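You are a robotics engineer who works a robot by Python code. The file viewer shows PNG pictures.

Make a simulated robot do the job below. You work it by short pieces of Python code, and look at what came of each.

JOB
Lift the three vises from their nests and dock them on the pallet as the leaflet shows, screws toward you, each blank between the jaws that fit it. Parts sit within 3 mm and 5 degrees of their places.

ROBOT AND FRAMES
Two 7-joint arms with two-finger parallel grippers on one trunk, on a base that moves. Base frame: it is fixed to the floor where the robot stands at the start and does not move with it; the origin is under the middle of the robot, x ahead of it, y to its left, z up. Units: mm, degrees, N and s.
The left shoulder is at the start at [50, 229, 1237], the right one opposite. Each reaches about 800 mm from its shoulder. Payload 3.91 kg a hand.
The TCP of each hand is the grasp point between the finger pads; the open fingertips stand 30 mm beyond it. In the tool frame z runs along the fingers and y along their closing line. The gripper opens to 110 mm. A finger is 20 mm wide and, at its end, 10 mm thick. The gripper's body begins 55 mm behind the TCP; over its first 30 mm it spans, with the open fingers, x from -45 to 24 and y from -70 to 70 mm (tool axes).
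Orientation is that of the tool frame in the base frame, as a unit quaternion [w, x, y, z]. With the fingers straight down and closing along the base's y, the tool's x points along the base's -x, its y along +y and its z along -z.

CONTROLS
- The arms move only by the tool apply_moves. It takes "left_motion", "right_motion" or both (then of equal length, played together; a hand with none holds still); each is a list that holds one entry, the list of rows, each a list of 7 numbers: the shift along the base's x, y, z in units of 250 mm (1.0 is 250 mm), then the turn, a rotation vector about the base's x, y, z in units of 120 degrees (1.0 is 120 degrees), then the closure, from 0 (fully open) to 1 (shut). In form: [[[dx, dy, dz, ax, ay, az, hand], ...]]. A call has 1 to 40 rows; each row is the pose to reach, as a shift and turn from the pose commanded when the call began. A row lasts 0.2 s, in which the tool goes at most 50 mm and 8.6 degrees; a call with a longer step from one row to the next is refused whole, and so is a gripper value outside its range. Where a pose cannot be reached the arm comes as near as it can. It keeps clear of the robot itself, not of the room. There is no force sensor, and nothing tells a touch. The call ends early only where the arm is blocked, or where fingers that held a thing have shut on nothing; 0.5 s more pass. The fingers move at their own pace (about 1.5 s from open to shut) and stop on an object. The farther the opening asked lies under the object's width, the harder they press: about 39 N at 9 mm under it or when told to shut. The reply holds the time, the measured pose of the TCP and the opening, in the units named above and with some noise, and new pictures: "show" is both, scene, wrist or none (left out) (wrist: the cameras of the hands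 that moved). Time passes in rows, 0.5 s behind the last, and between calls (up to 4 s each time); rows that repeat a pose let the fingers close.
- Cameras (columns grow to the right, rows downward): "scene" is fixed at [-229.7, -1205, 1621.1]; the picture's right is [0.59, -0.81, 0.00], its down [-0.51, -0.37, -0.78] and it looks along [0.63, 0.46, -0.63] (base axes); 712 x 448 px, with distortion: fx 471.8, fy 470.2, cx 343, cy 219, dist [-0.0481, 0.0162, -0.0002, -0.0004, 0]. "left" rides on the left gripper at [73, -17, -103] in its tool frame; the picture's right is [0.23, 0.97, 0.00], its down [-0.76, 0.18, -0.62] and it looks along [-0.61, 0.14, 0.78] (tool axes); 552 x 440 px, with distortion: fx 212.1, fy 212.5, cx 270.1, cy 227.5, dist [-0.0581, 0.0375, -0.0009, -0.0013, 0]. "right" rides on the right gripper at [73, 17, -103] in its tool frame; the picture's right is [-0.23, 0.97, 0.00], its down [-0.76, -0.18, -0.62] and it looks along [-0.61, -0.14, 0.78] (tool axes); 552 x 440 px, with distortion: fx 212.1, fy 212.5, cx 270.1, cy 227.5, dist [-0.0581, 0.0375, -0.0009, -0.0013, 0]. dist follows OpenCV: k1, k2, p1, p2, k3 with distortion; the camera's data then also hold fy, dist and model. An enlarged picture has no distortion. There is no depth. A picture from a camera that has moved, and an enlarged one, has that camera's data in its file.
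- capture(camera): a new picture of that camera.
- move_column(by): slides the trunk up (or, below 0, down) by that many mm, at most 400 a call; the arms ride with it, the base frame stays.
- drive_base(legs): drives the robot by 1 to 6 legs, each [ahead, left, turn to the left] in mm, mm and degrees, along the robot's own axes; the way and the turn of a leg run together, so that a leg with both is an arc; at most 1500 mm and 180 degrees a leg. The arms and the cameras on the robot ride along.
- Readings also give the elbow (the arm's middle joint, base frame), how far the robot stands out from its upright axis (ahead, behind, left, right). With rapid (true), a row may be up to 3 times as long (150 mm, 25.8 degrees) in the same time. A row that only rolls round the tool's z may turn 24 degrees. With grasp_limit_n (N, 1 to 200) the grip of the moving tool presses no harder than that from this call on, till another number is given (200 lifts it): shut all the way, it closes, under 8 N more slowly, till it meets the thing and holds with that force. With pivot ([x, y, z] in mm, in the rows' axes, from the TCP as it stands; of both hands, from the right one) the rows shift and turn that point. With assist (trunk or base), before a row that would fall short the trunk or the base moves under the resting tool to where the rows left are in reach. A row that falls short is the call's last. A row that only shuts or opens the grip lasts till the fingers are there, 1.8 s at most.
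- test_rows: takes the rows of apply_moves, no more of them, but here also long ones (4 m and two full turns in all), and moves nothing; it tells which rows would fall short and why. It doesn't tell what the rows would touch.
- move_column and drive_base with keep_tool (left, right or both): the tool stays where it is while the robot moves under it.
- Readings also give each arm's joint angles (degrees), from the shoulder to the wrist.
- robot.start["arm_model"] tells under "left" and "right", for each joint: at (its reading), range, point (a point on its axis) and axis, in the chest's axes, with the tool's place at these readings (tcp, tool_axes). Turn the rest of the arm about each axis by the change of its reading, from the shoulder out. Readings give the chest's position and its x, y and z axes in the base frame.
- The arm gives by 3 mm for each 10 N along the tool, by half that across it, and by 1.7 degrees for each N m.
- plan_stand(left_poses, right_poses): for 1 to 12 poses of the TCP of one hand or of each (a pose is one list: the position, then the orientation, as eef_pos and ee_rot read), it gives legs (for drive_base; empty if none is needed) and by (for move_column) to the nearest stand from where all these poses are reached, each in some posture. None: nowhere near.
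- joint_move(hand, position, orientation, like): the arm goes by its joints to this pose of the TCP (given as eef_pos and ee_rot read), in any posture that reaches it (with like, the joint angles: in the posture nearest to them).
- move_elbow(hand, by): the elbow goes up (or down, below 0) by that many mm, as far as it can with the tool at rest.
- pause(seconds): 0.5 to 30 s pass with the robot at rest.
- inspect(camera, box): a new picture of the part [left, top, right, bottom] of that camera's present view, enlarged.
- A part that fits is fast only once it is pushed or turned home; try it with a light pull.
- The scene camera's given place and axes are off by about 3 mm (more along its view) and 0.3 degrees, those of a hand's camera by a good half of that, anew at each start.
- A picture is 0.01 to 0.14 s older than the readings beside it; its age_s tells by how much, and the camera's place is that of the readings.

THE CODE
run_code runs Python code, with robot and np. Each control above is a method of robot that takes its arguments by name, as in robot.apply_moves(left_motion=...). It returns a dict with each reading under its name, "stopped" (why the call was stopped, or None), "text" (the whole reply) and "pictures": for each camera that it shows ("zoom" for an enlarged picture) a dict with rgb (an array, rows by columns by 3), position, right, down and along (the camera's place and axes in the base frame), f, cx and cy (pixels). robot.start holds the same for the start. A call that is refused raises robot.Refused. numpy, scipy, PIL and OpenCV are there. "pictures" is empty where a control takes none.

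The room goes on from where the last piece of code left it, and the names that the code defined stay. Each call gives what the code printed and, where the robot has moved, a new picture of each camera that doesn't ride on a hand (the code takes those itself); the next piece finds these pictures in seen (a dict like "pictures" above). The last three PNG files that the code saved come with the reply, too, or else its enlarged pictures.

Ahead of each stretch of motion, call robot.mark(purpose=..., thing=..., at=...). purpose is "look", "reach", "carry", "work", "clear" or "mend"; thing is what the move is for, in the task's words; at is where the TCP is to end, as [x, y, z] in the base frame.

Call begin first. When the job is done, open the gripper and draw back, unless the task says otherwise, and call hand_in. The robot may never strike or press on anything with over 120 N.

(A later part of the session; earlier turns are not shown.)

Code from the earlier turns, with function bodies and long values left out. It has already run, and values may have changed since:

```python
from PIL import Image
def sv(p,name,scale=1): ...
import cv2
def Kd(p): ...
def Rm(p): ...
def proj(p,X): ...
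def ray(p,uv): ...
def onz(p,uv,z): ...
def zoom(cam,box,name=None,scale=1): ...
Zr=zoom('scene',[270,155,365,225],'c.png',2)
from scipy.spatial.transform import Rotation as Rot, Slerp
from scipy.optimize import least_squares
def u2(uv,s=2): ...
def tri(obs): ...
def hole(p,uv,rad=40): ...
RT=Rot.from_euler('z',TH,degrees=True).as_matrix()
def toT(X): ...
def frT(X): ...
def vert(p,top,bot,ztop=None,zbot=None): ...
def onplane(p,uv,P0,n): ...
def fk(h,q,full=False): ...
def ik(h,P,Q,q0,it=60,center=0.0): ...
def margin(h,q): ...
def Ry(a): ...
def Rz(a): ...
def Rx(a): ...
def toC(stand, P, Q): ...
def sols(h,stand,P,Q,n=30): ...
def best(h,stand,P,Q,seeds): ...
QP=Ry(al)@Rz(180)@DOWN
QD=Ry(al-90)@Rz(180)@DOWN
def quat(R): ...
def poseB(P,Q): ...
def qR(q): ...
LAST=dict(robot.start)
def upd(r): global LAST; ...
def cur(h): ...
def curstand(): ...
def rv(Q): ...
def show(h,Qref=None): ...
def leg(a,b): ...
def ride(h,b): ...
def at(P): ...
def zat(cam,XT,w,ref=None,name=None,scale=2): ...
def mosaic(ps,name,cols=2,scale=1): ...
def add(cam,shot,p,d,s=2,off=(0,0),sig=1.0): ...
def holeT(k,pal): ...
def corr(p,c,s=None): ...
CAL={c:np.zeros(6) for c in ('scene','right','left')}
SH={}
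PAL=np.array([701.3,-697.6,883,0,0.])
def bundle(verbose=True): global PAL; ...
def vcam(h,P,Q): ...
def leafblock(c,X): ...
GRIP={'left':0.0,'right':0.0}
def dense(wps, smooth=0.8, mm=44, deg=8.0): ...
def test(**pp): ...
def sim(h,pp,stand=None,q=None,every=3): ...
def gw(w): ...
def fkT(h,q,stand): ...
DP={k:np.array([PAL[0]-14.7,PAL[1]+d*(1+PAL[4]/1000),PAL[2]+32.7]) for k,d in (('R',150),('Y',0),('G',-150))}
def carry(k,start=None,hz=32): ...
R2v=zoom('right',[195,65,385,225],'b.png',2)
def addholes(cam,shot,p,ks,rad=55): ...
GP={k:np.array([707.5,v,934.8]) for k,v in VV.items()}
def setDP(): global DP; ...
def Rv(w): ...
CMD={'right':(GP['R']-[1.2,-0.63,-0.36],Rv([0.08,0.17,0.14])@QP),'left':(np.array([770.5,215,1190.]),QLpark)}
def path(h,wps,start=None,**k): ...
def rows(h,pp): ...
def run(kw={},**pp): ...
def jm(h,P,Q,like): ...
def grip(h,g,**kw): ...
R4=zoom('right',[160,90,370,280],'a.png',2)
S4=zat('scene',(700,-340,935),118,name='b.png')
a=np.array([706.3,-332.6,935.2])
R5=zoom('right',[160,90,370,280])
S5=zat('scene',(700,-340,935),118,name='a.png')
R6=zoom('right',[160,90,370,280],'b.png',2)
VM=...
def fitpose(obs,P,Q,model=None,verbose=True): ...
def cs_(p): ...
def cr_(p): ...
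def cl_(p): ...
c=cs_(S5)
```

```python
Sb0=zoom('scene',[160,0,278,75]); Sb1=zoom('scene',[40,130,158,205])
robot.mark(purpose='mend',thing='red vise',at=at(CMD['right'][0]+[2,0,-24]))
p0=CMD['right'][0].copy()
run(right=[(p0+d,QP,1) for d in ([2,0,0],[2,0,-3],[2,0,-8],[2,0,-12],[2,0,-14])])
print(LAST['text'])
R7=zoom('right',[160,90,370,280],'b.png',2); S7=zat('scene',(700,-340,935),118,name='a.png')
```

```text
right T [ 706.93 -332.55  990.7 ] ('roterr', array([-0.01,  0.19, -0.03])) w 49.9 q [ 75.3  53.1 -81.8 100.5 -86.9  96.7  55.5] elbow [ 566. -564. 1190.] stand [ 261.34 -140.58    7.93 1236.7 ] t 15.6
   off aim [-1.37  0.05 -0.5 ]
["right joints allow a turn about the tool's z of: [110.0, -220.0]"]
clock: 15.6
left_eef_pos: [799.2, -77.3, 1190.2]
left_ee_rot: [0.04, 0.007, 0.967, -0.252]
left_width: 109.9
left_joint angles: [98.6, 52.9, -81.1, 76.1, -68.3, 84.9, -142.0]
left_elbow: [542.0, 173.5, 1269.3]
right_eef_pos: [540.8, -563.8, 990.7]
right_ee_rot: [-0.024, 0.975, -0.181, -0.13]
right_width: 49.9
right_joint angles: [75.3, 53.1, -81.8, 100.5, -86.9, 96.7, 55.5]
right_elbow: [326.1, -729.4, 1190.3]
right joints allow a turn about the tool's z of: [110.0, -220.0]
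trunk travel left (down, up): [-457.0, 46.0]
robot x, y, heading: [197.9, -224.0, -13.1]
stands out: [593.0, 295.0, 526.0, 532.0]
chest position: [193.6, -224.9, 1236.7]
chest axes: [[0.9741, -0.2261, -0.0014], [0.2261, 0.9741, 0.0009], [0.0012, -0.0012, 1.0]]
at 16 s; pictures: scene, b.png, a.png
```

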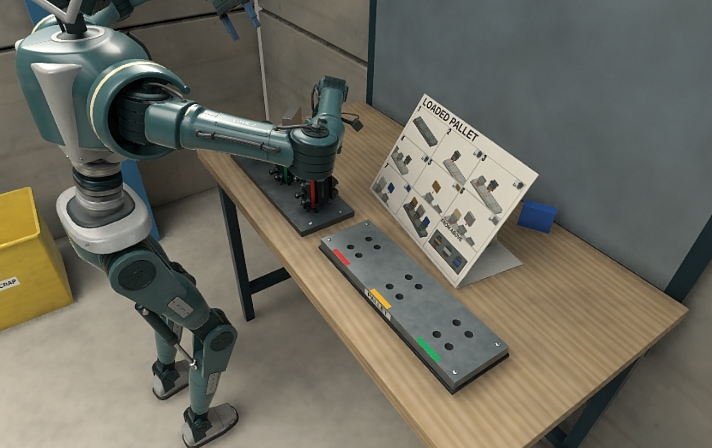

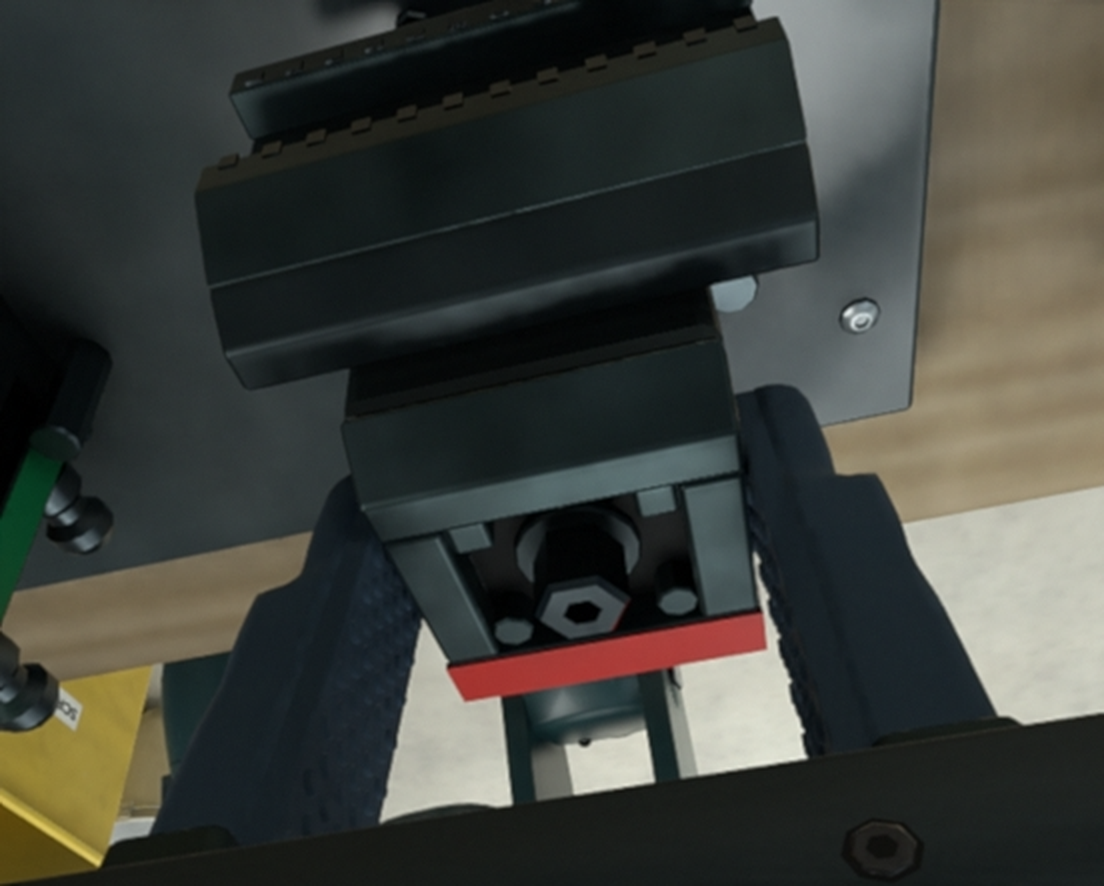

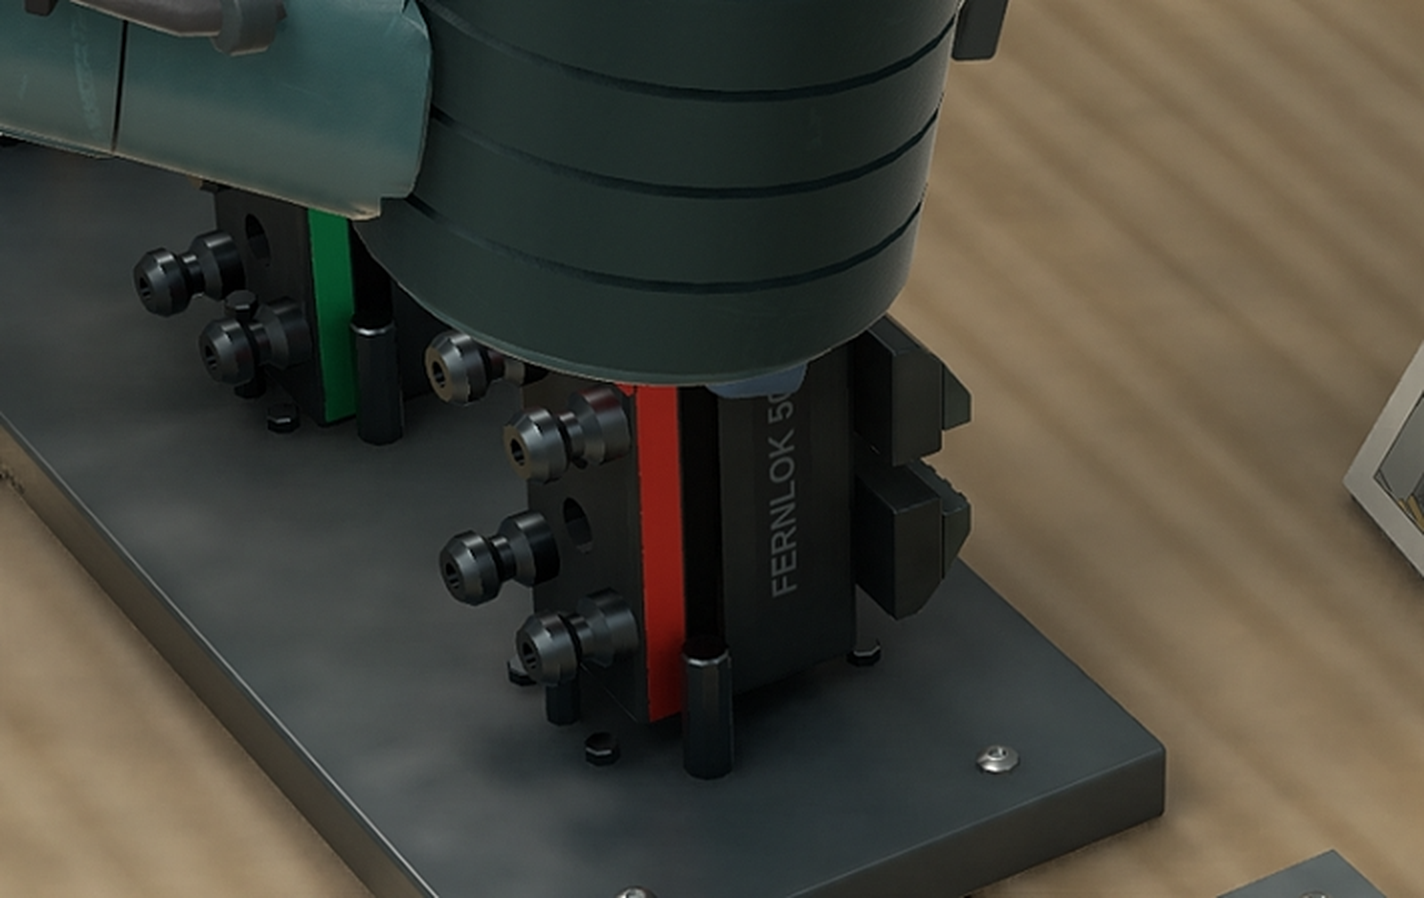

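```python
p0=CMD['right'][0].copy()
run(right=[(p0+d,QP,1) for d in ([-0.2,0,-4],[-0.3,0,-8],[-0.3,0,-10])])
S8=zat('scene',(700,-340,935),118)
grip('right',gw(62))
S9=zat('scene',(700,-340,935),118)
GP['R']=np.array([707.0,-332.9,934.8])
robot.mark(purpose='mend',thing='red vise',at=at(GP['R']))
run(right=path('right',[(GP['R'],QP)],mm=25))
print(LAST['chest position'],LAST['chest axes'],LAST['left_eef_pos'])
Sc0=zoom('scene',[160,0,278,75]); Sc1=zoom('scene',[40,130,158,205])
def shift(a,b,box=None):
    A=np.asarray(a['rgb']).astype(np.float32).mean(2); B=np.asarray(b['rgb']).astype(np.float32).mean(2)
    if box: A=A[box[1]:box[3],box[0]:box[2]]; B=B[box[1]:box[3],box[0]:box[2]]
    return cv2.phaseCorrelate(A.copy(),B.copy(),cv2.createHanningWindow(A.shape[::-1],cv2.CV_32F))
print(shift(Sb0,Sc0),shift(Sb1,Sc1))
S10=zat('scene',(700,-340,935),118)
mosaic([S4,S8,S9,S10],'a.png')
```

```text
right T [ 707.41 -332.68  982.9 ] ('roterr', array([-0.14,  0.18, -0.15])) w 49.9 q [ 74.5  52.8 -82.2 100.1 -87.7  95.9  55.3] elbow [ 570. -563. 1185.] stand [ 259.69 -139.93    7.93 1237.  ] t 16.4
   off aim [-0.59 -0.08  1.7 ]
["right joints allow a turn about the tool's z of: [110.0, -220.0]"]
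right T [ 707.3  -331.01  979.6 ] ('roterr', array([-0.13,  0.17, -0.02])) w 62.0 q [ 74.2  52.9 -82.2  99.9 -87.9  95.6  55. ] elbow [ 565. -564. 1184.] stand [ 259.1  -138.66    7.93 1236.9 ] t 17.8
   off aim [-0.7   1.59 -1.6 ]
["right joints allow a turn about the tool's z of: [110.0, -220.0]"]
right T [ 707.19 -333.52  934.2 ] ('roterr', array([-0.15,  0.29, -0.03])) w 62.0 q [ 69.7  51.5 -84.1  97.1 -91.6  90.7  53.2] elbow [ 566. -559. 1166.] stand [ 259.1  -138.66    7.93 1237.  ] t 19.0
   off aim [ 0.19 -0.62 -0.6 ]
["right joints allow a turn about the tool's z of: [120.0, -220.0]"]
[192.2, -222.3, 1237.0] [[0.9741, -0.2261, 0.0], [0.2261, 0.9741, 0.0], [0.0, 0.0, 1.0]] [797.9, -75.8, 1190.3]
((-3.1940587914205594, -0.5160467543748268), 0.6411369732044361) ((-1.2439160519651864, 0.21271914713724982), 0.5761186834029209)
a.png tile 712 449
at 19 s; pictures: scene, a.png
```

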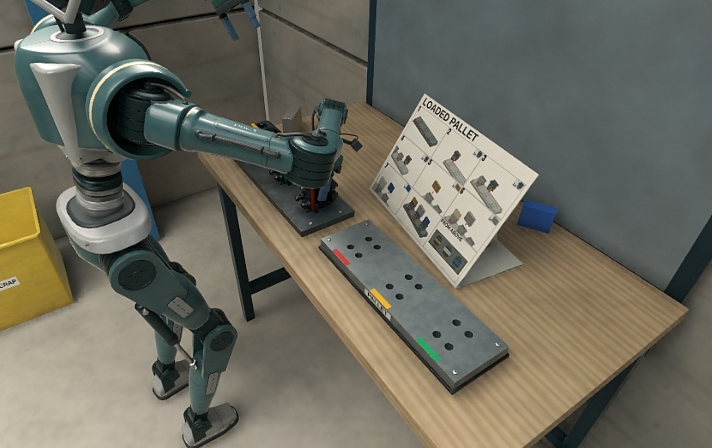

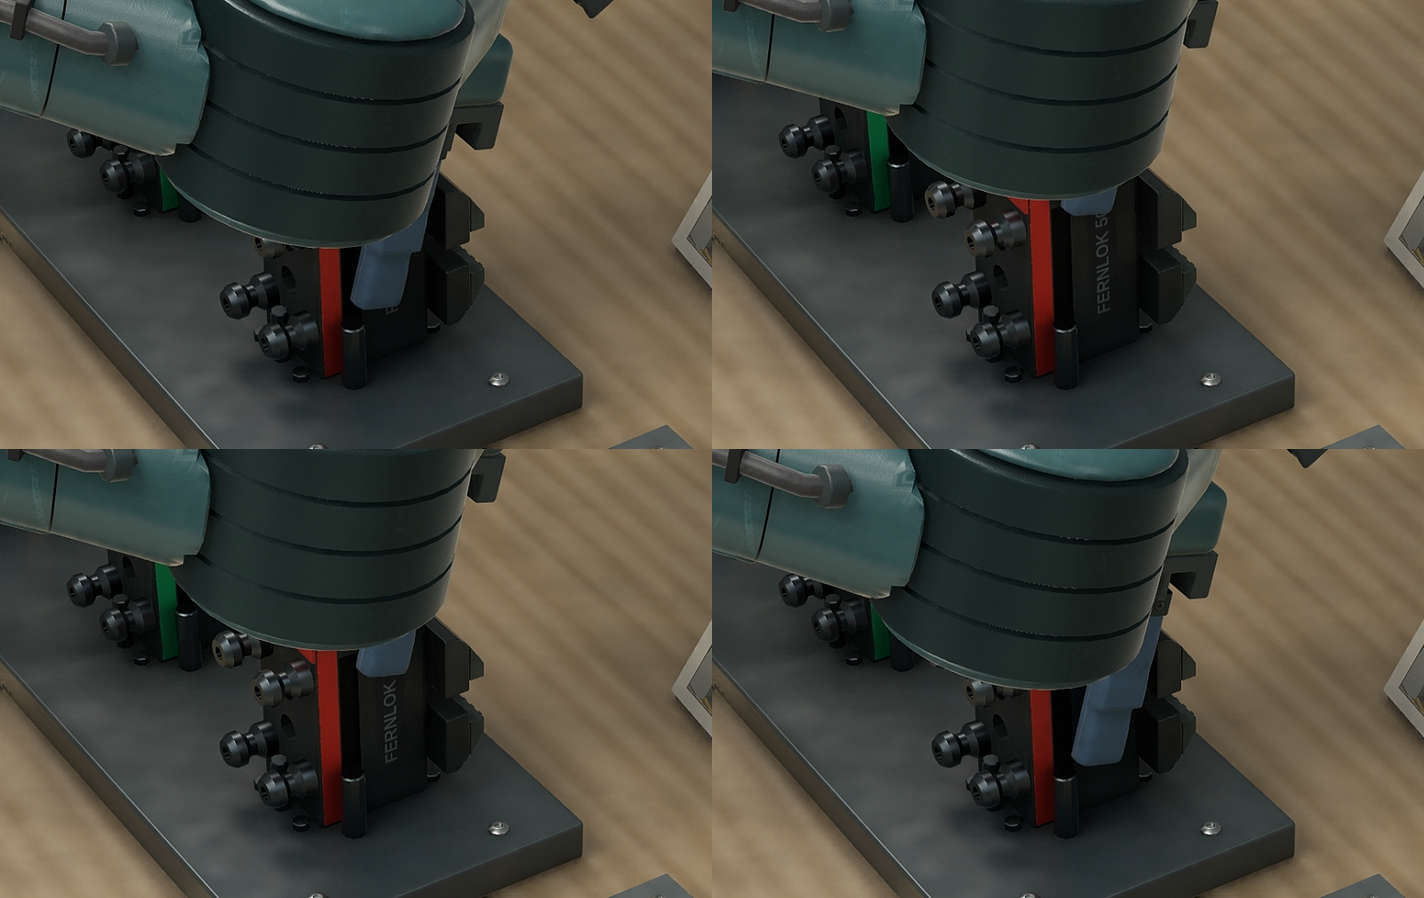

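```python
def tilt(): return toT(LAST['chest axes'][2])[:2]*1000
grip('right',1.0); print('tilt',tilt())
R4=zoom('right',[160,90,370,280]); S4=zat('scene',(700,-340,935),118)
robot.mark(purpose='carry',thing='red vise',at=at(DP['R']))
p0=CMD['right'][0].copy()
run(right=[(p0+[0,0,d],QP,1) for d in (1,2.5,4,6,8)]); print('tilt',tilt())
R5=zoom('right',[160,90,370,280]); S5=zat('scene',(700,-340,935),118)
print('in hand',shift(R4,R5,(60,110,460,300)),'scene',shift(S4,S5,(210,270,340,360)))
mosaic([R4,R5,S4,S5],'a.png')
```

```text
right T [ 707.1  -332.16  934.5 ] ('roterr', array([-0.04,  0.31, -0.05])) w 50.1 q [ 69.8  51.5 -84.1  97.2 -91.5  90.7  53.2] elbow [ 561. -557. 1167.] stand [ 259.16 -138.53    7.93 1236.9 ] t 20.0
   off aim [ 0.1   0.74 -0.3 ]
["right joints allow a turn about the tool's z of: [120.0, -220.0]"]
tilt [0. 0.]
right T [ 706.78 -334.96  935.4 ] ('roterr', array([-0.15,  0.28, -0.01])) w 50.1 q [ 69.8  52.  -84.   97.9 -91.5  90.8  53.4] elbow [ 567. -566. 1168.] stand [ 261.32 -140.8     7.92 1236.1 ] t 21.3
   off aim [-0.22 -2.06 -7.4 ]
["right joints allow a turn about the tool's z of: [110.0, -220.0]"]
tilt [ 1.64 -0.65]
in hand ((0.02516158738512786, 0.034268445175484885), 0.8148555382092794) scene ((-0.23018837294851835, 3.293712888081764), 0.6808750243638279)
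a.png tile 712 449
at 21 s; pictures: scene, a.png
```

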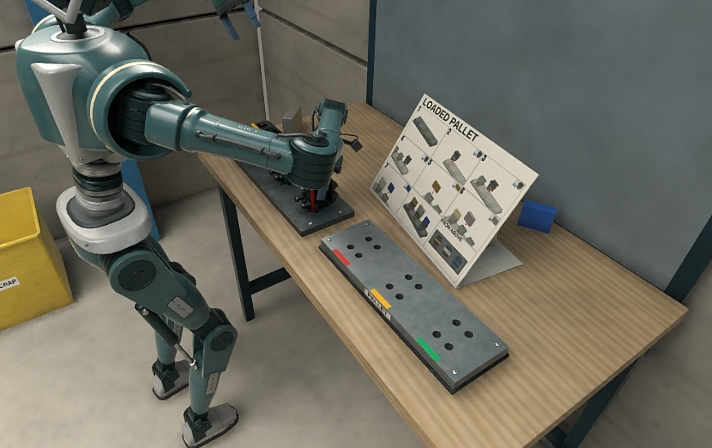

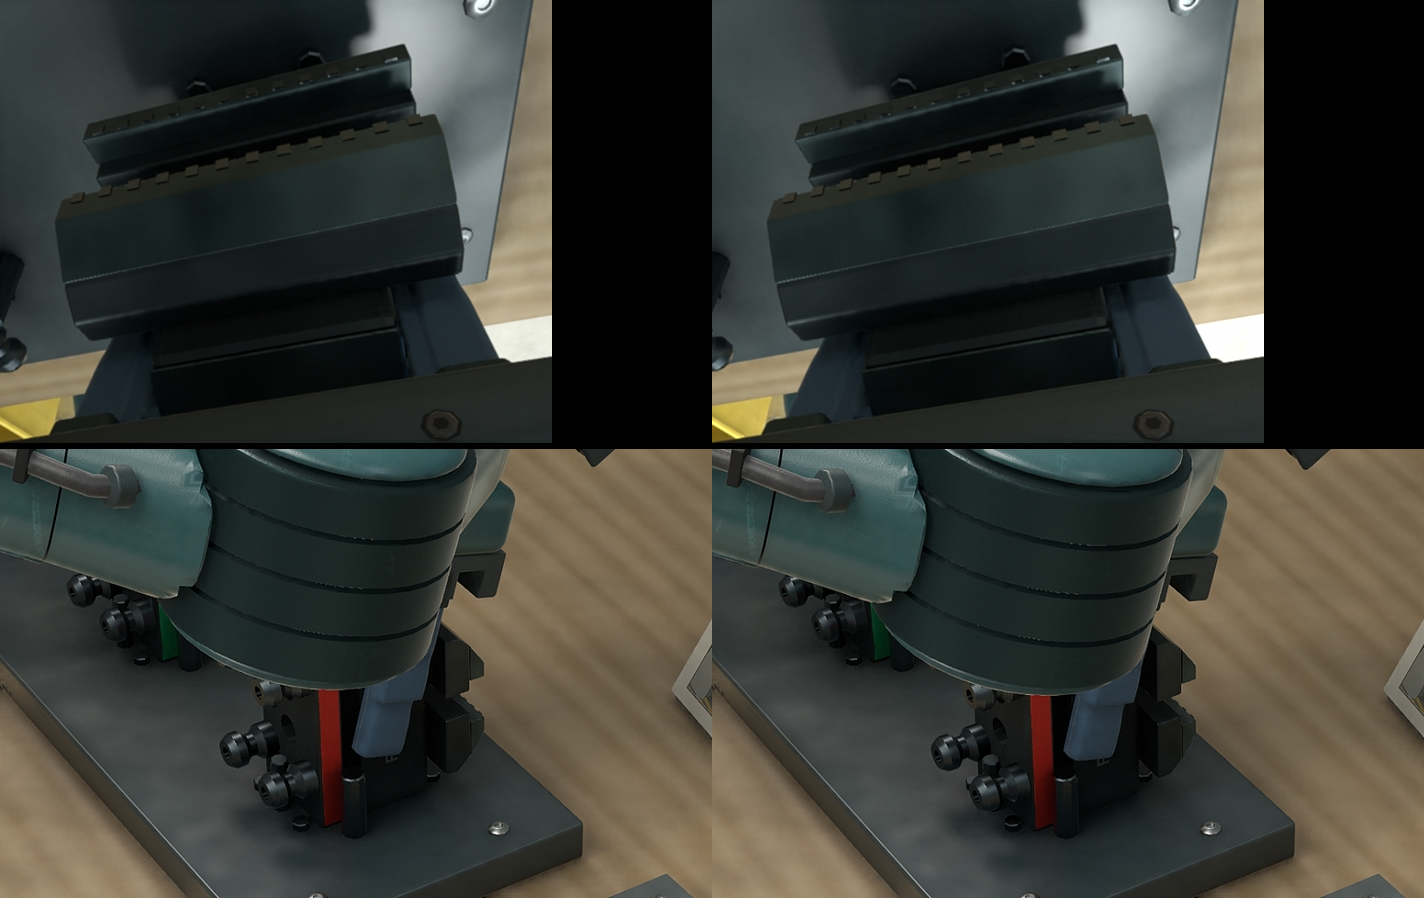

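```python
run(right=[(p0+[0.3,dv,d],QP,1) for dv,d in ((0.7,9.5),(1.2,12),(1.2,15),(1.2,18),(1.2,20))]); print('tilt',tilt())
R5=zoom('right',[160,90,370,280]); S5=zat('scene',(700,-340,935),118)
print('in hand',shift(R4,R5,(60,110,460,300)),'scene',shift(S4,S5,(210,250,340,360)))
mosaic([R4,R5,S4,S5],'a.png')
```

```text
right T [ 707.94 -330.44  955.7 ] ('roterr', array([ 0.08,  0.22, -0.18])) w 50.1 q [ 71.5  52.1 -82.9  98.7 -90.1  93.1  54.2] elbow [ 568. -563. 1174.] stand [ 261.19 -140.75    7.93 1236.3 ] t 23.2
   off aim [0.64 1.26 0.9 ]
["right joints allow a turn about the tool's z of: [110.0, -220.0]"]
tilt [ 1.42 -0.63]
in hand ((-0.049673295048336286, 0.01855596378547375), 0.8101712588469188) scene ((-1.7151546269169557, -36.80487615185095), 0.4757091197261104)
a.png tile 712 449
at 23 s; pictures: scene, a.png
```

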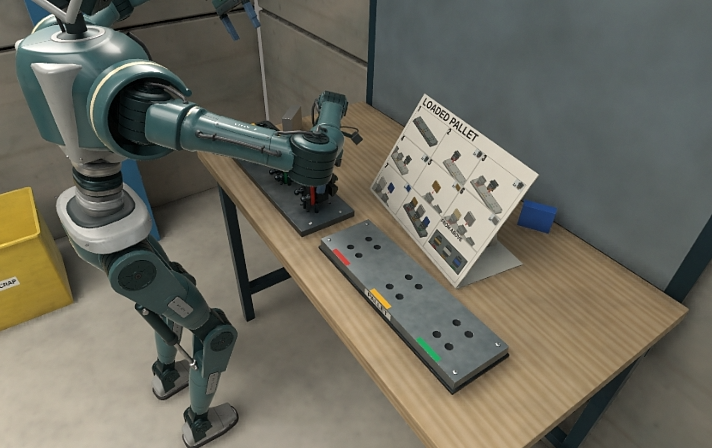

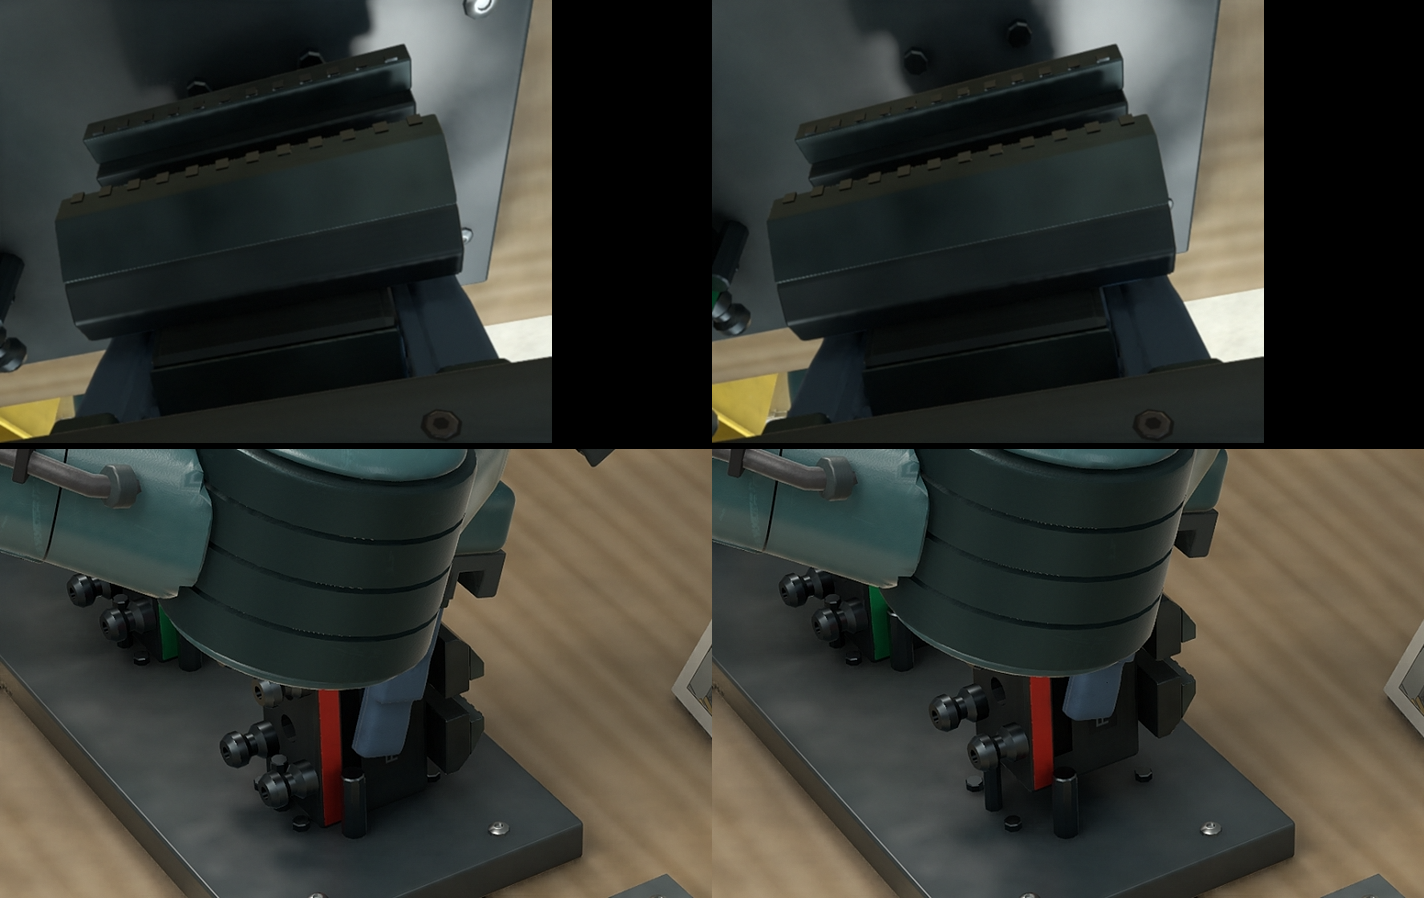

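```python
def spath(h,wps,start=None,smooth=1.5,mm=22,deg=4.5,ramp=4,n=None):
    P,Q=start or CMD[h]; full=[(P,Q,GRIP[h])]
    for w in wps: full.append((np.array(w[0],float),full[-1][1] if len(w)<2 or w[1] is None else w[1],w[2] if len(w)>2 else full[-1][2]))
    s,X=dense(full,smooth,mm,deg)
    if n is None: n=int(np.ceil(s[-1]+ramp))
    i=np.arange(n)+0.5; w=np.sin(np.pi/2*np.clip(np.minimum(i,n-i)/ramp,0,1))**1.3
    k=np.cumsum(w)/w.sum()*s[-1]
    Y=np.c_[[np.interp(k,s,X[:,i]) for i in range(8)]].T
    return [(y[:3],Rot.from_quat(y[3:7]).as_matrix(),float(np.clip(y[7],0,1))) for y in Y]
a=GP['R']; DP={k:Rz(PAL[3])@np.array([-14.4,d,32.2])+PAL[:3] for k,d in (('R',150),('Y',0),('G',-150))}; b=DP['R']
pp=spath('right',[(a+[0,0,72],QP,1),([b[0]+12,b[1]+45,1000],Rz(38)@Ry(-58)@QP,1),(b+[0,0,52],QD,1),(b+[0,0,33],QD,1)],smooth=1.0)
print(len(pp),[p[0].round(1).tolist() for p in pp[:8]])
t=robot.test_rows(right_motion=rows('right',pp+[(b,QD,1)]))['text']; print(t)
if t.startswith('every'):
    run(right=pp); print('tilt',tilt())
    R5=zoom('right',[160,90,370,280]); print('in hand',shift(R4,R5,(60,110,460,300)))
    mosaic([R4,R5],'a.png',2,1.5); S6=zat('scene',b+[10,0,10],118,name='b.png')
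    R8=robot.capture(camera='right')['pictures']['right']; sv(R8,'c.png',2)
```

```text
32 [[707.3, -331.8, 957.3], [707.2, -332.1, 967.1], [707.1, -333.4, 983.6], [706.8, -340.2, 1001.7], [706.4, -351.3, 1005.5], [706.1, -362.2, 1005.6], [705.7, -373.1, 1005.2], [705.4, -384.0, 1004.8]]
every row is in reach
right T [ 688.56 -552.86  943.4 ] ('roterr', array([-0.04,  0.95,  0.18])) w 50.1 q [ 25.5  95.4 -86.1 117.9 -60.5 -53.2 -33.5] elbow [ 381. -666. 1247.] stand [ 261.22 -141.38    7.93 1236.2 ] t 30.4
   off aim [-1.01 -1.2  -2.05]
["right joints allow a turn about the tool's z of: [200.0, -140.0]"]
tilt [ 1.49 -1.36]
in hand ((1.8405613550205544, 0.24894450136480373), 0.41159185141324994)
a.png tile 552 443
at 30 s; pictures: scene, a.png, b.png, c.png
```

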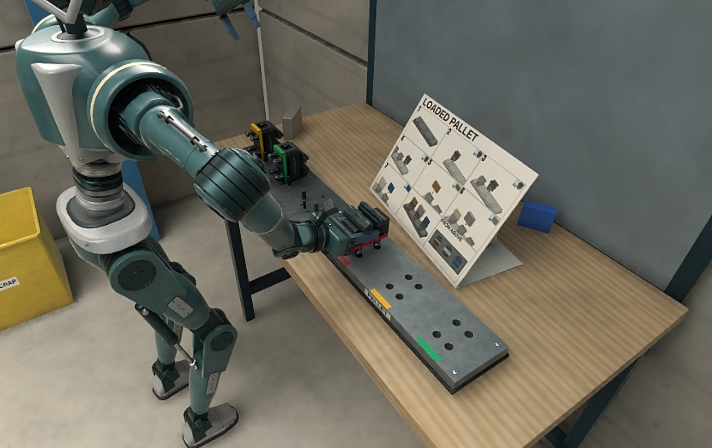

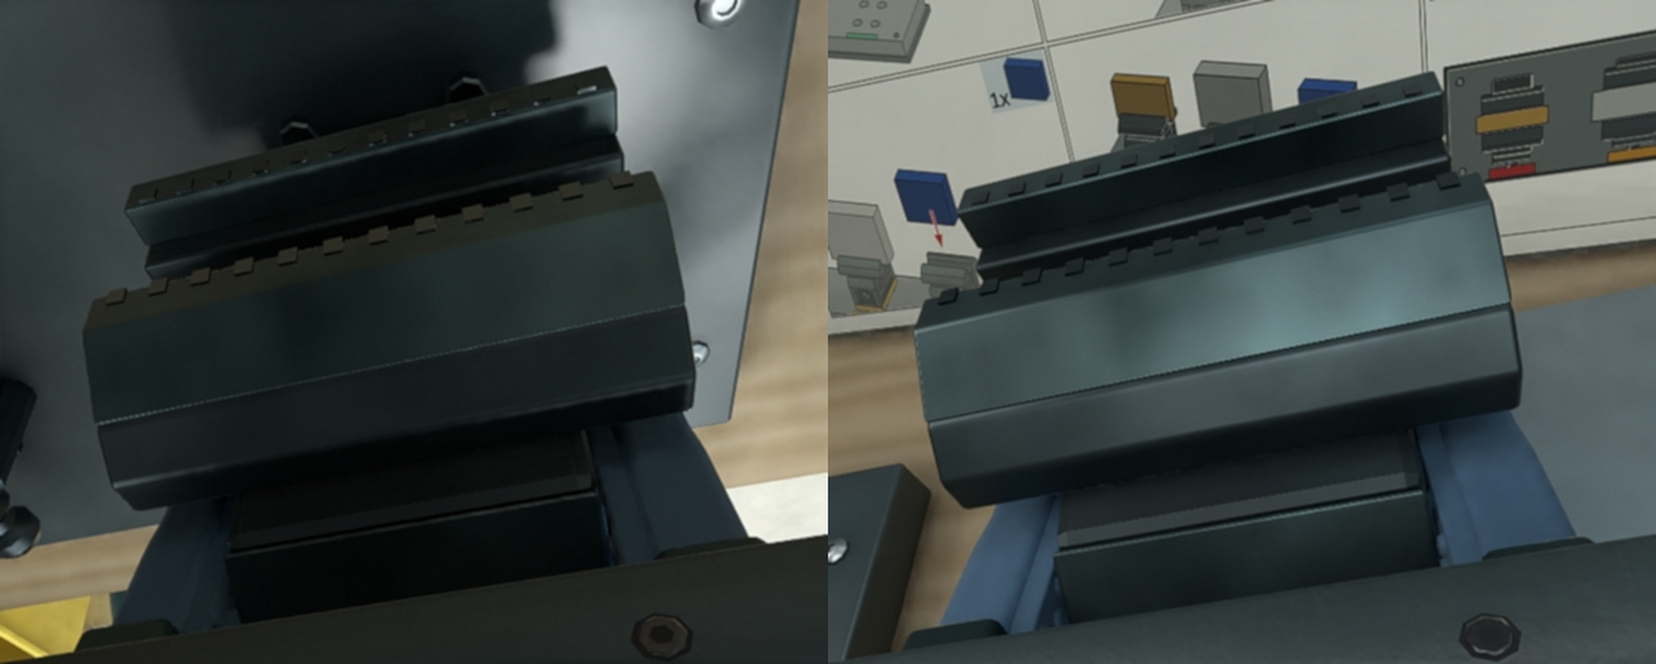

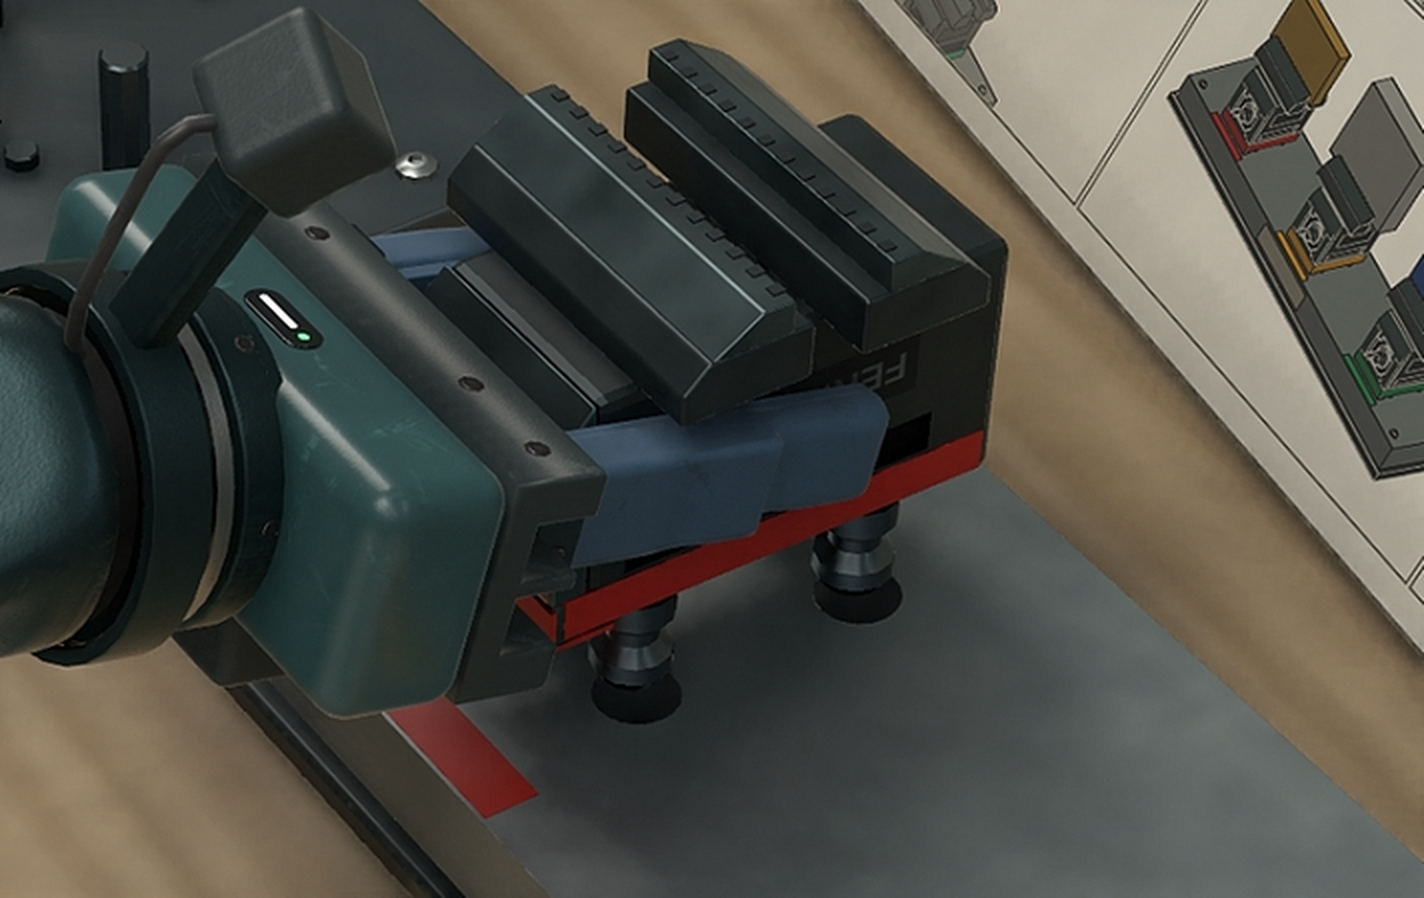

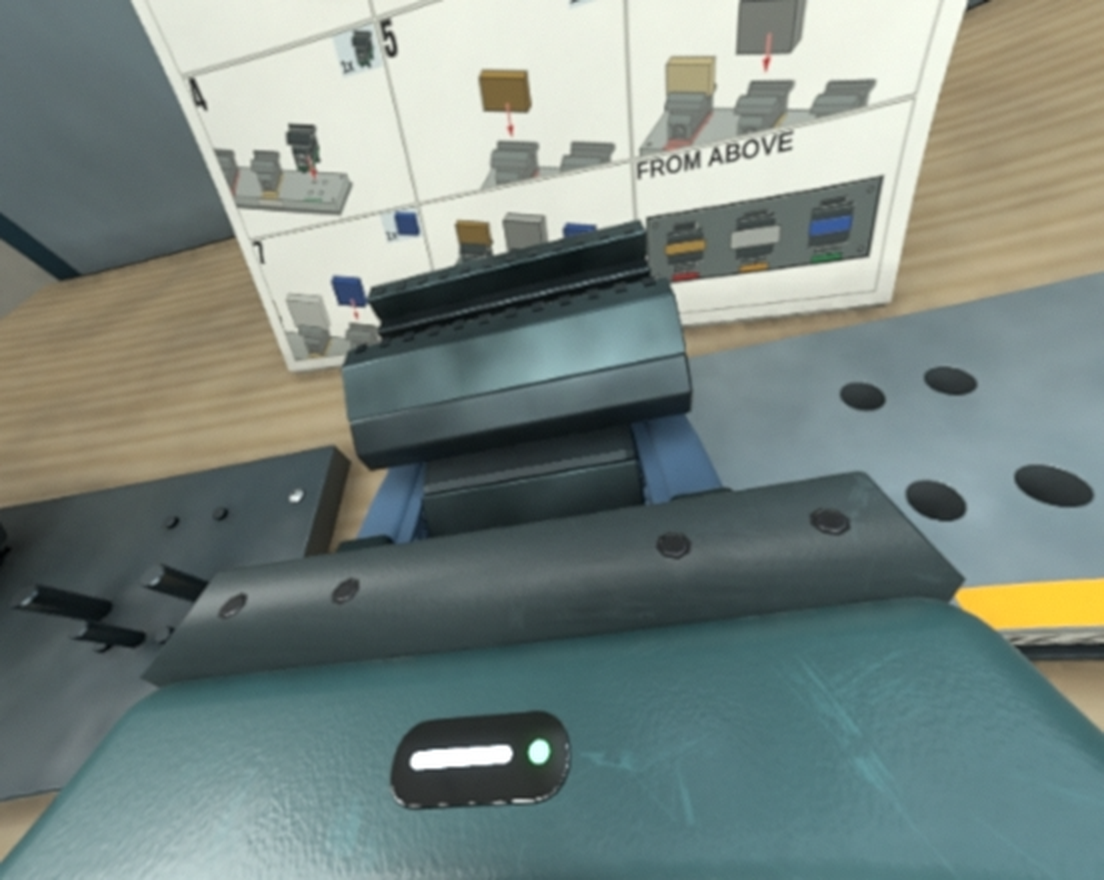

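```python
R8h=zoom('right',[405,165,552,283]); R8n=zoom('right',[100,210,192,284],'c.png',2)
addholes('right','r8',R8h,['Ynl','Ynr','Yfl','Yfr'],80)
bundle(False); print(SH['r8'])
def tcp_from(h,p,shot):
    s=SH[shot]; P=np.array(LAST[h+'_eef_pos']); c0=np.array(p['position']); R=Rv(s[3:])
    return toT(c0+s[:3]+R@(P-c0)),RT.T@R@qR(LAST[h+'_ee_rot'])
Pt,Qt=tcp_from('right',R8h,'r8'); print(Pt,rv(Qt@QD.T),Pt-b)
def overlay(p,c,polys,name,crop=None,scale=4):
    im=cv2.resize(np.asarray(p['rgb']),None,fx=scale,fy=scale,interpolation=cv2.INTER_CUBIC)
    im=(255*(im/255.)**0.7).astype(np.uint8)
    for X,col in polys:
        uv=(proj(c,frT(X))+0.5)*scale-0.5
        cv2.polylines(im,[(uv*16).round().astype(np.int32)],True,col,1,cv2.LINE_AA,4)
    if crop: im=im[crop[1]*scale:crop[3]*scale,crop[0]*scale:crop[2]*scale]
    Image.fromarray(im).save(name)
an=np.linspace(0,2*np.pi,40)
def visepolys(O,R):
    o=[]
    for y,z in ((-17,26),(-17,-26)):
        for x,r in ((-19.5,8),): o.append((np.c_[an*0+x,y+r*np.cos(an),z+r*np.sin(an)]@R.T+O,(255,255,0)))
    o.append((np.array([(0,-25.3,-48.5),(9,-25.3,-48.5),(9,-25.3,48.5),(0,-25.3,48.5)])@R.T+O,(0,255,255)))
    return o
def holepolys(k): return [(holeT('H'+k+s,PAL)+np.c_[8.55*np.cos(an),8.55*np.sin(an),an*0],(0,255,0)) for s in ('nr','fr')]
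Rrel=Qt@QP.T; O=Pt+Rrel@(np.array([674.9,-332.9,920.2])-GP['R']); print(O,O-[PAL[0],PAL[1]+150,PAL[2]])
overlay(S6,cs_(S6),visepolys(O,Rrel)+holepolys('R'),'a.png',(240,180,520,380))
```

```text
Ynl [14.01 -0.21]; Ynr [17.09 -0.59]; Yfl [10.71 -1.87]; Yfr [12.43 -2.29]; 
rms 0.4776665313288225 PAL [ 703.37 -702.29  880.42   -0.1    -0.7 ] +- [0.49 0.54 0.57 0.06 1.28]
{'scene': array([-3.08,  1.95, -3.74,  0.08, -0.38,  0.04]), 'right': array([ 1.33, -0.54,  2.42, -0.14,  0.12,  0.2 ]), 'left': array([ 0.17,  0.6 ,  2.43,  0.05, -0.01, -0.05])}
[ 0.4   0.48 -0.45  0.06 -0.03  0.02]
[ 688.76 -552.13  942.97] [0.03 0.95 0.2 ] [-0.81 -0.47 30.52]
[ 702.83 -552.07  910.63] [-0.54  0.22 30.21]
at 30 s; pictures: c.png, a.png
```

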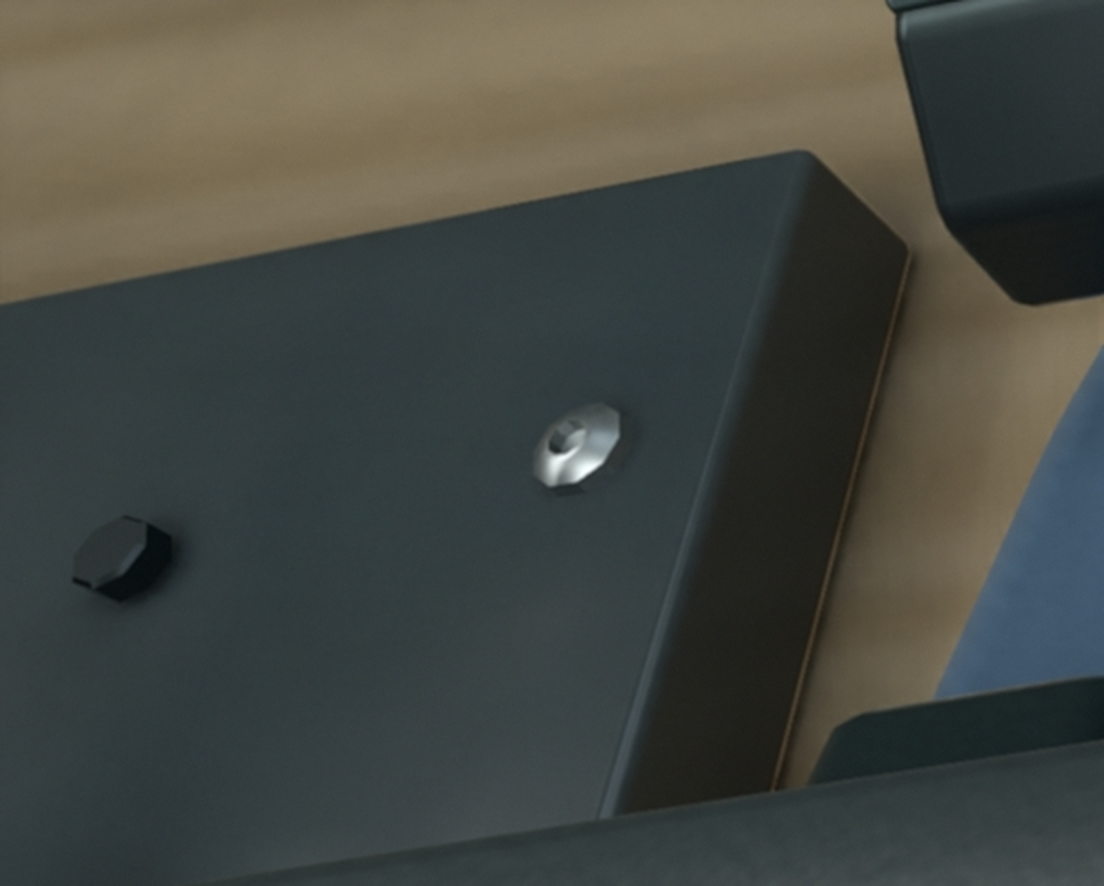

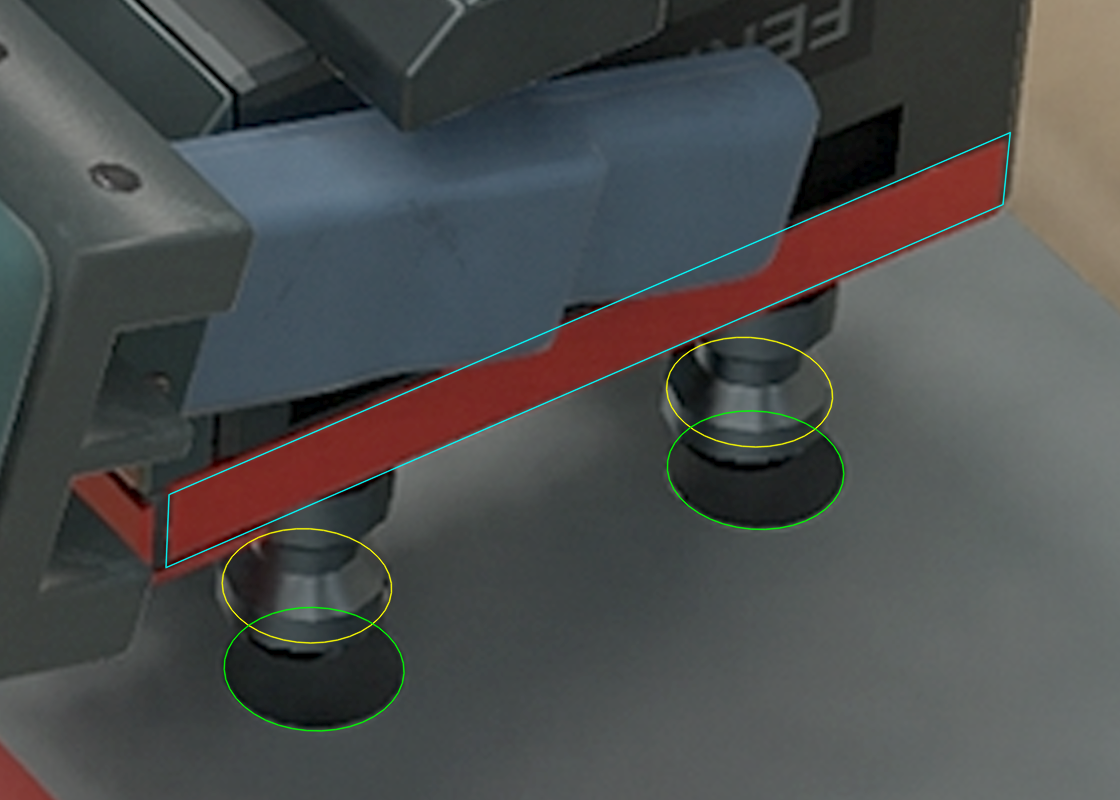

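```python
add('right','r8',R8n,{'Nfr':(567,437)})
p0,Qc=CMD['right']; Qn=Rv([0,-1.7,-0.3])@Qc
run(right=[(p0+[-0.1,-0.2,-1],Rv([0,-1.0,-0.2])@Qc,1)]+[(p0+[-0.1,-0.2,-d],Qn,1) for d in (3.5,7,10.5,13.5,15)]); print('tilt',tilt())
S6=zat('scene',b+[10,0,10],118)
O=np.array([PAL[0]+0.25,PAL[1]+150,PAL[2]+15.6]); RD=Rz(PAL[3])@Ry(-90)
overlay(S6,cs_(S6),visepolys(O,RD)+holepolys('R'),'a.png',(240,180,520,380))
```

```text
right T [ 690.58 -553.37  929.5 ] ('roterr', array([0.  , 0.42, 0.2 ])) w 50.1 q [ 24.5  92.  -87.1 114.8 -63.  -56.8 -32.1] elbow [ 390. -666. 1228.] stand [ 261.22 -141.38    7.93 1236.1 ] t 32.5
   off aim [ 1.1  -1.51 -0.95]
["right joints allow a turn about the tool's z of: [200.0, -140.0]"]
tilt [ 1.49 -1.36]
at 32 s; pictures: scene, a.png
```

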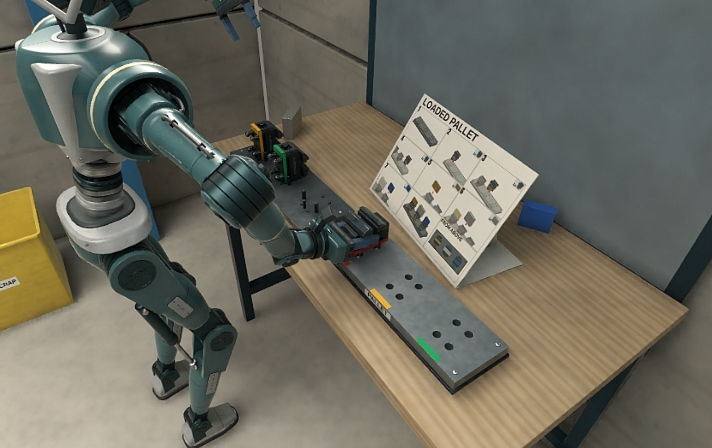

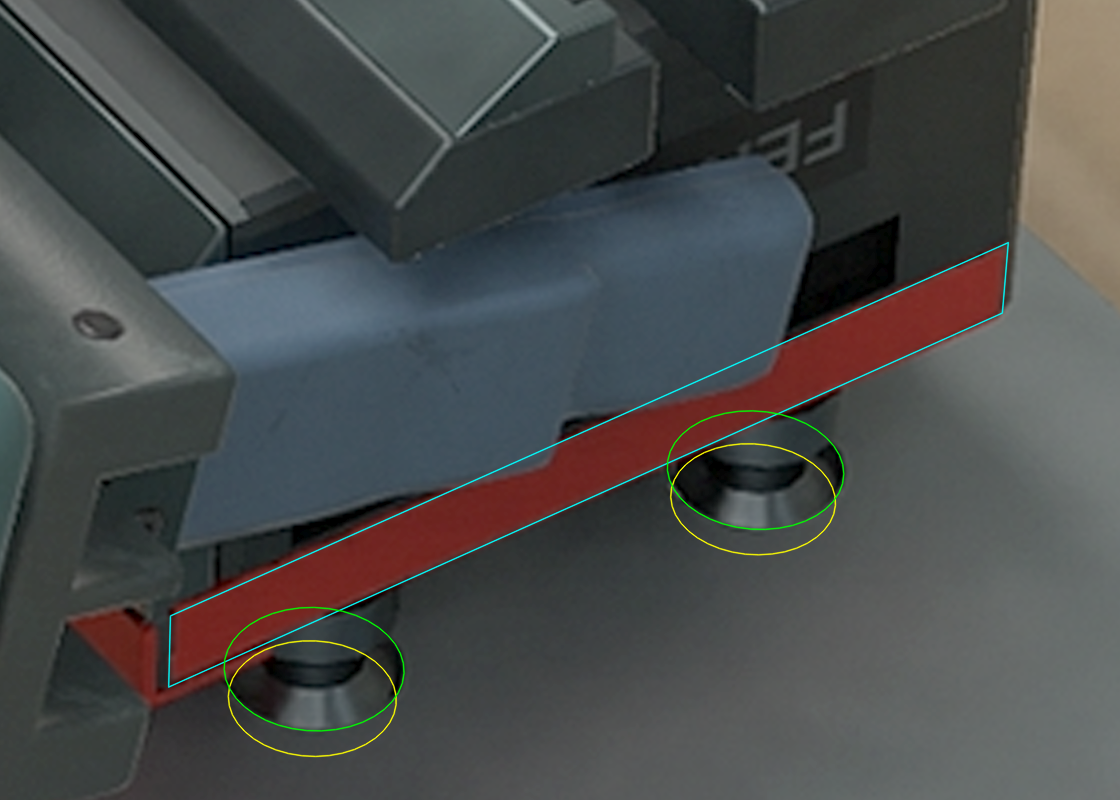

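```python
p0,Qc=CMD['right']
robot.mark(purpose='work',thing='red vise',at=at(p0+[0,0,-16]))
run(right=[(p0+[0,0,-d],Qc,1) for d in (2,6,10,13.5,16,18,20)]); print('tilt',tilt())
S6=zat('scene',b+[10,0,10],118)
O=np.array([PAL[0]+0.25,PAL[1]+150,PAL[2]])
overlay(S6,cs_(S6),visepolys(O,RD)[2:],'a.png',(240,180,520,400))
R5=zoom('right',[160,90,370,280]); print('in hand',shift(R4,R5,(60,110,460,300)))
```

```text
right T [ 689.6  -552.78  916.3 ] ('roterr', array([-0.01, -0.49,  0.06])) w 50.1 q [ 23.6  89.2 -87.6 111.8 -64.6 -58.4 -30.8] elbow [ 392. -662. 1217.] stand [ 259.49 -139.68    7.93 1236.8 ] t 34.0
   off aim [ 0.13 -0.92  5.85]
["right joints allow a turn about the tool's z of: [200.0, -140.0]"]
tilt [ 0.01 -0.32]
in hand ((32.43951698864498, -5.623232858589503), 0.1372025861342748)
at 34 s; pictures: scene, a.png
```

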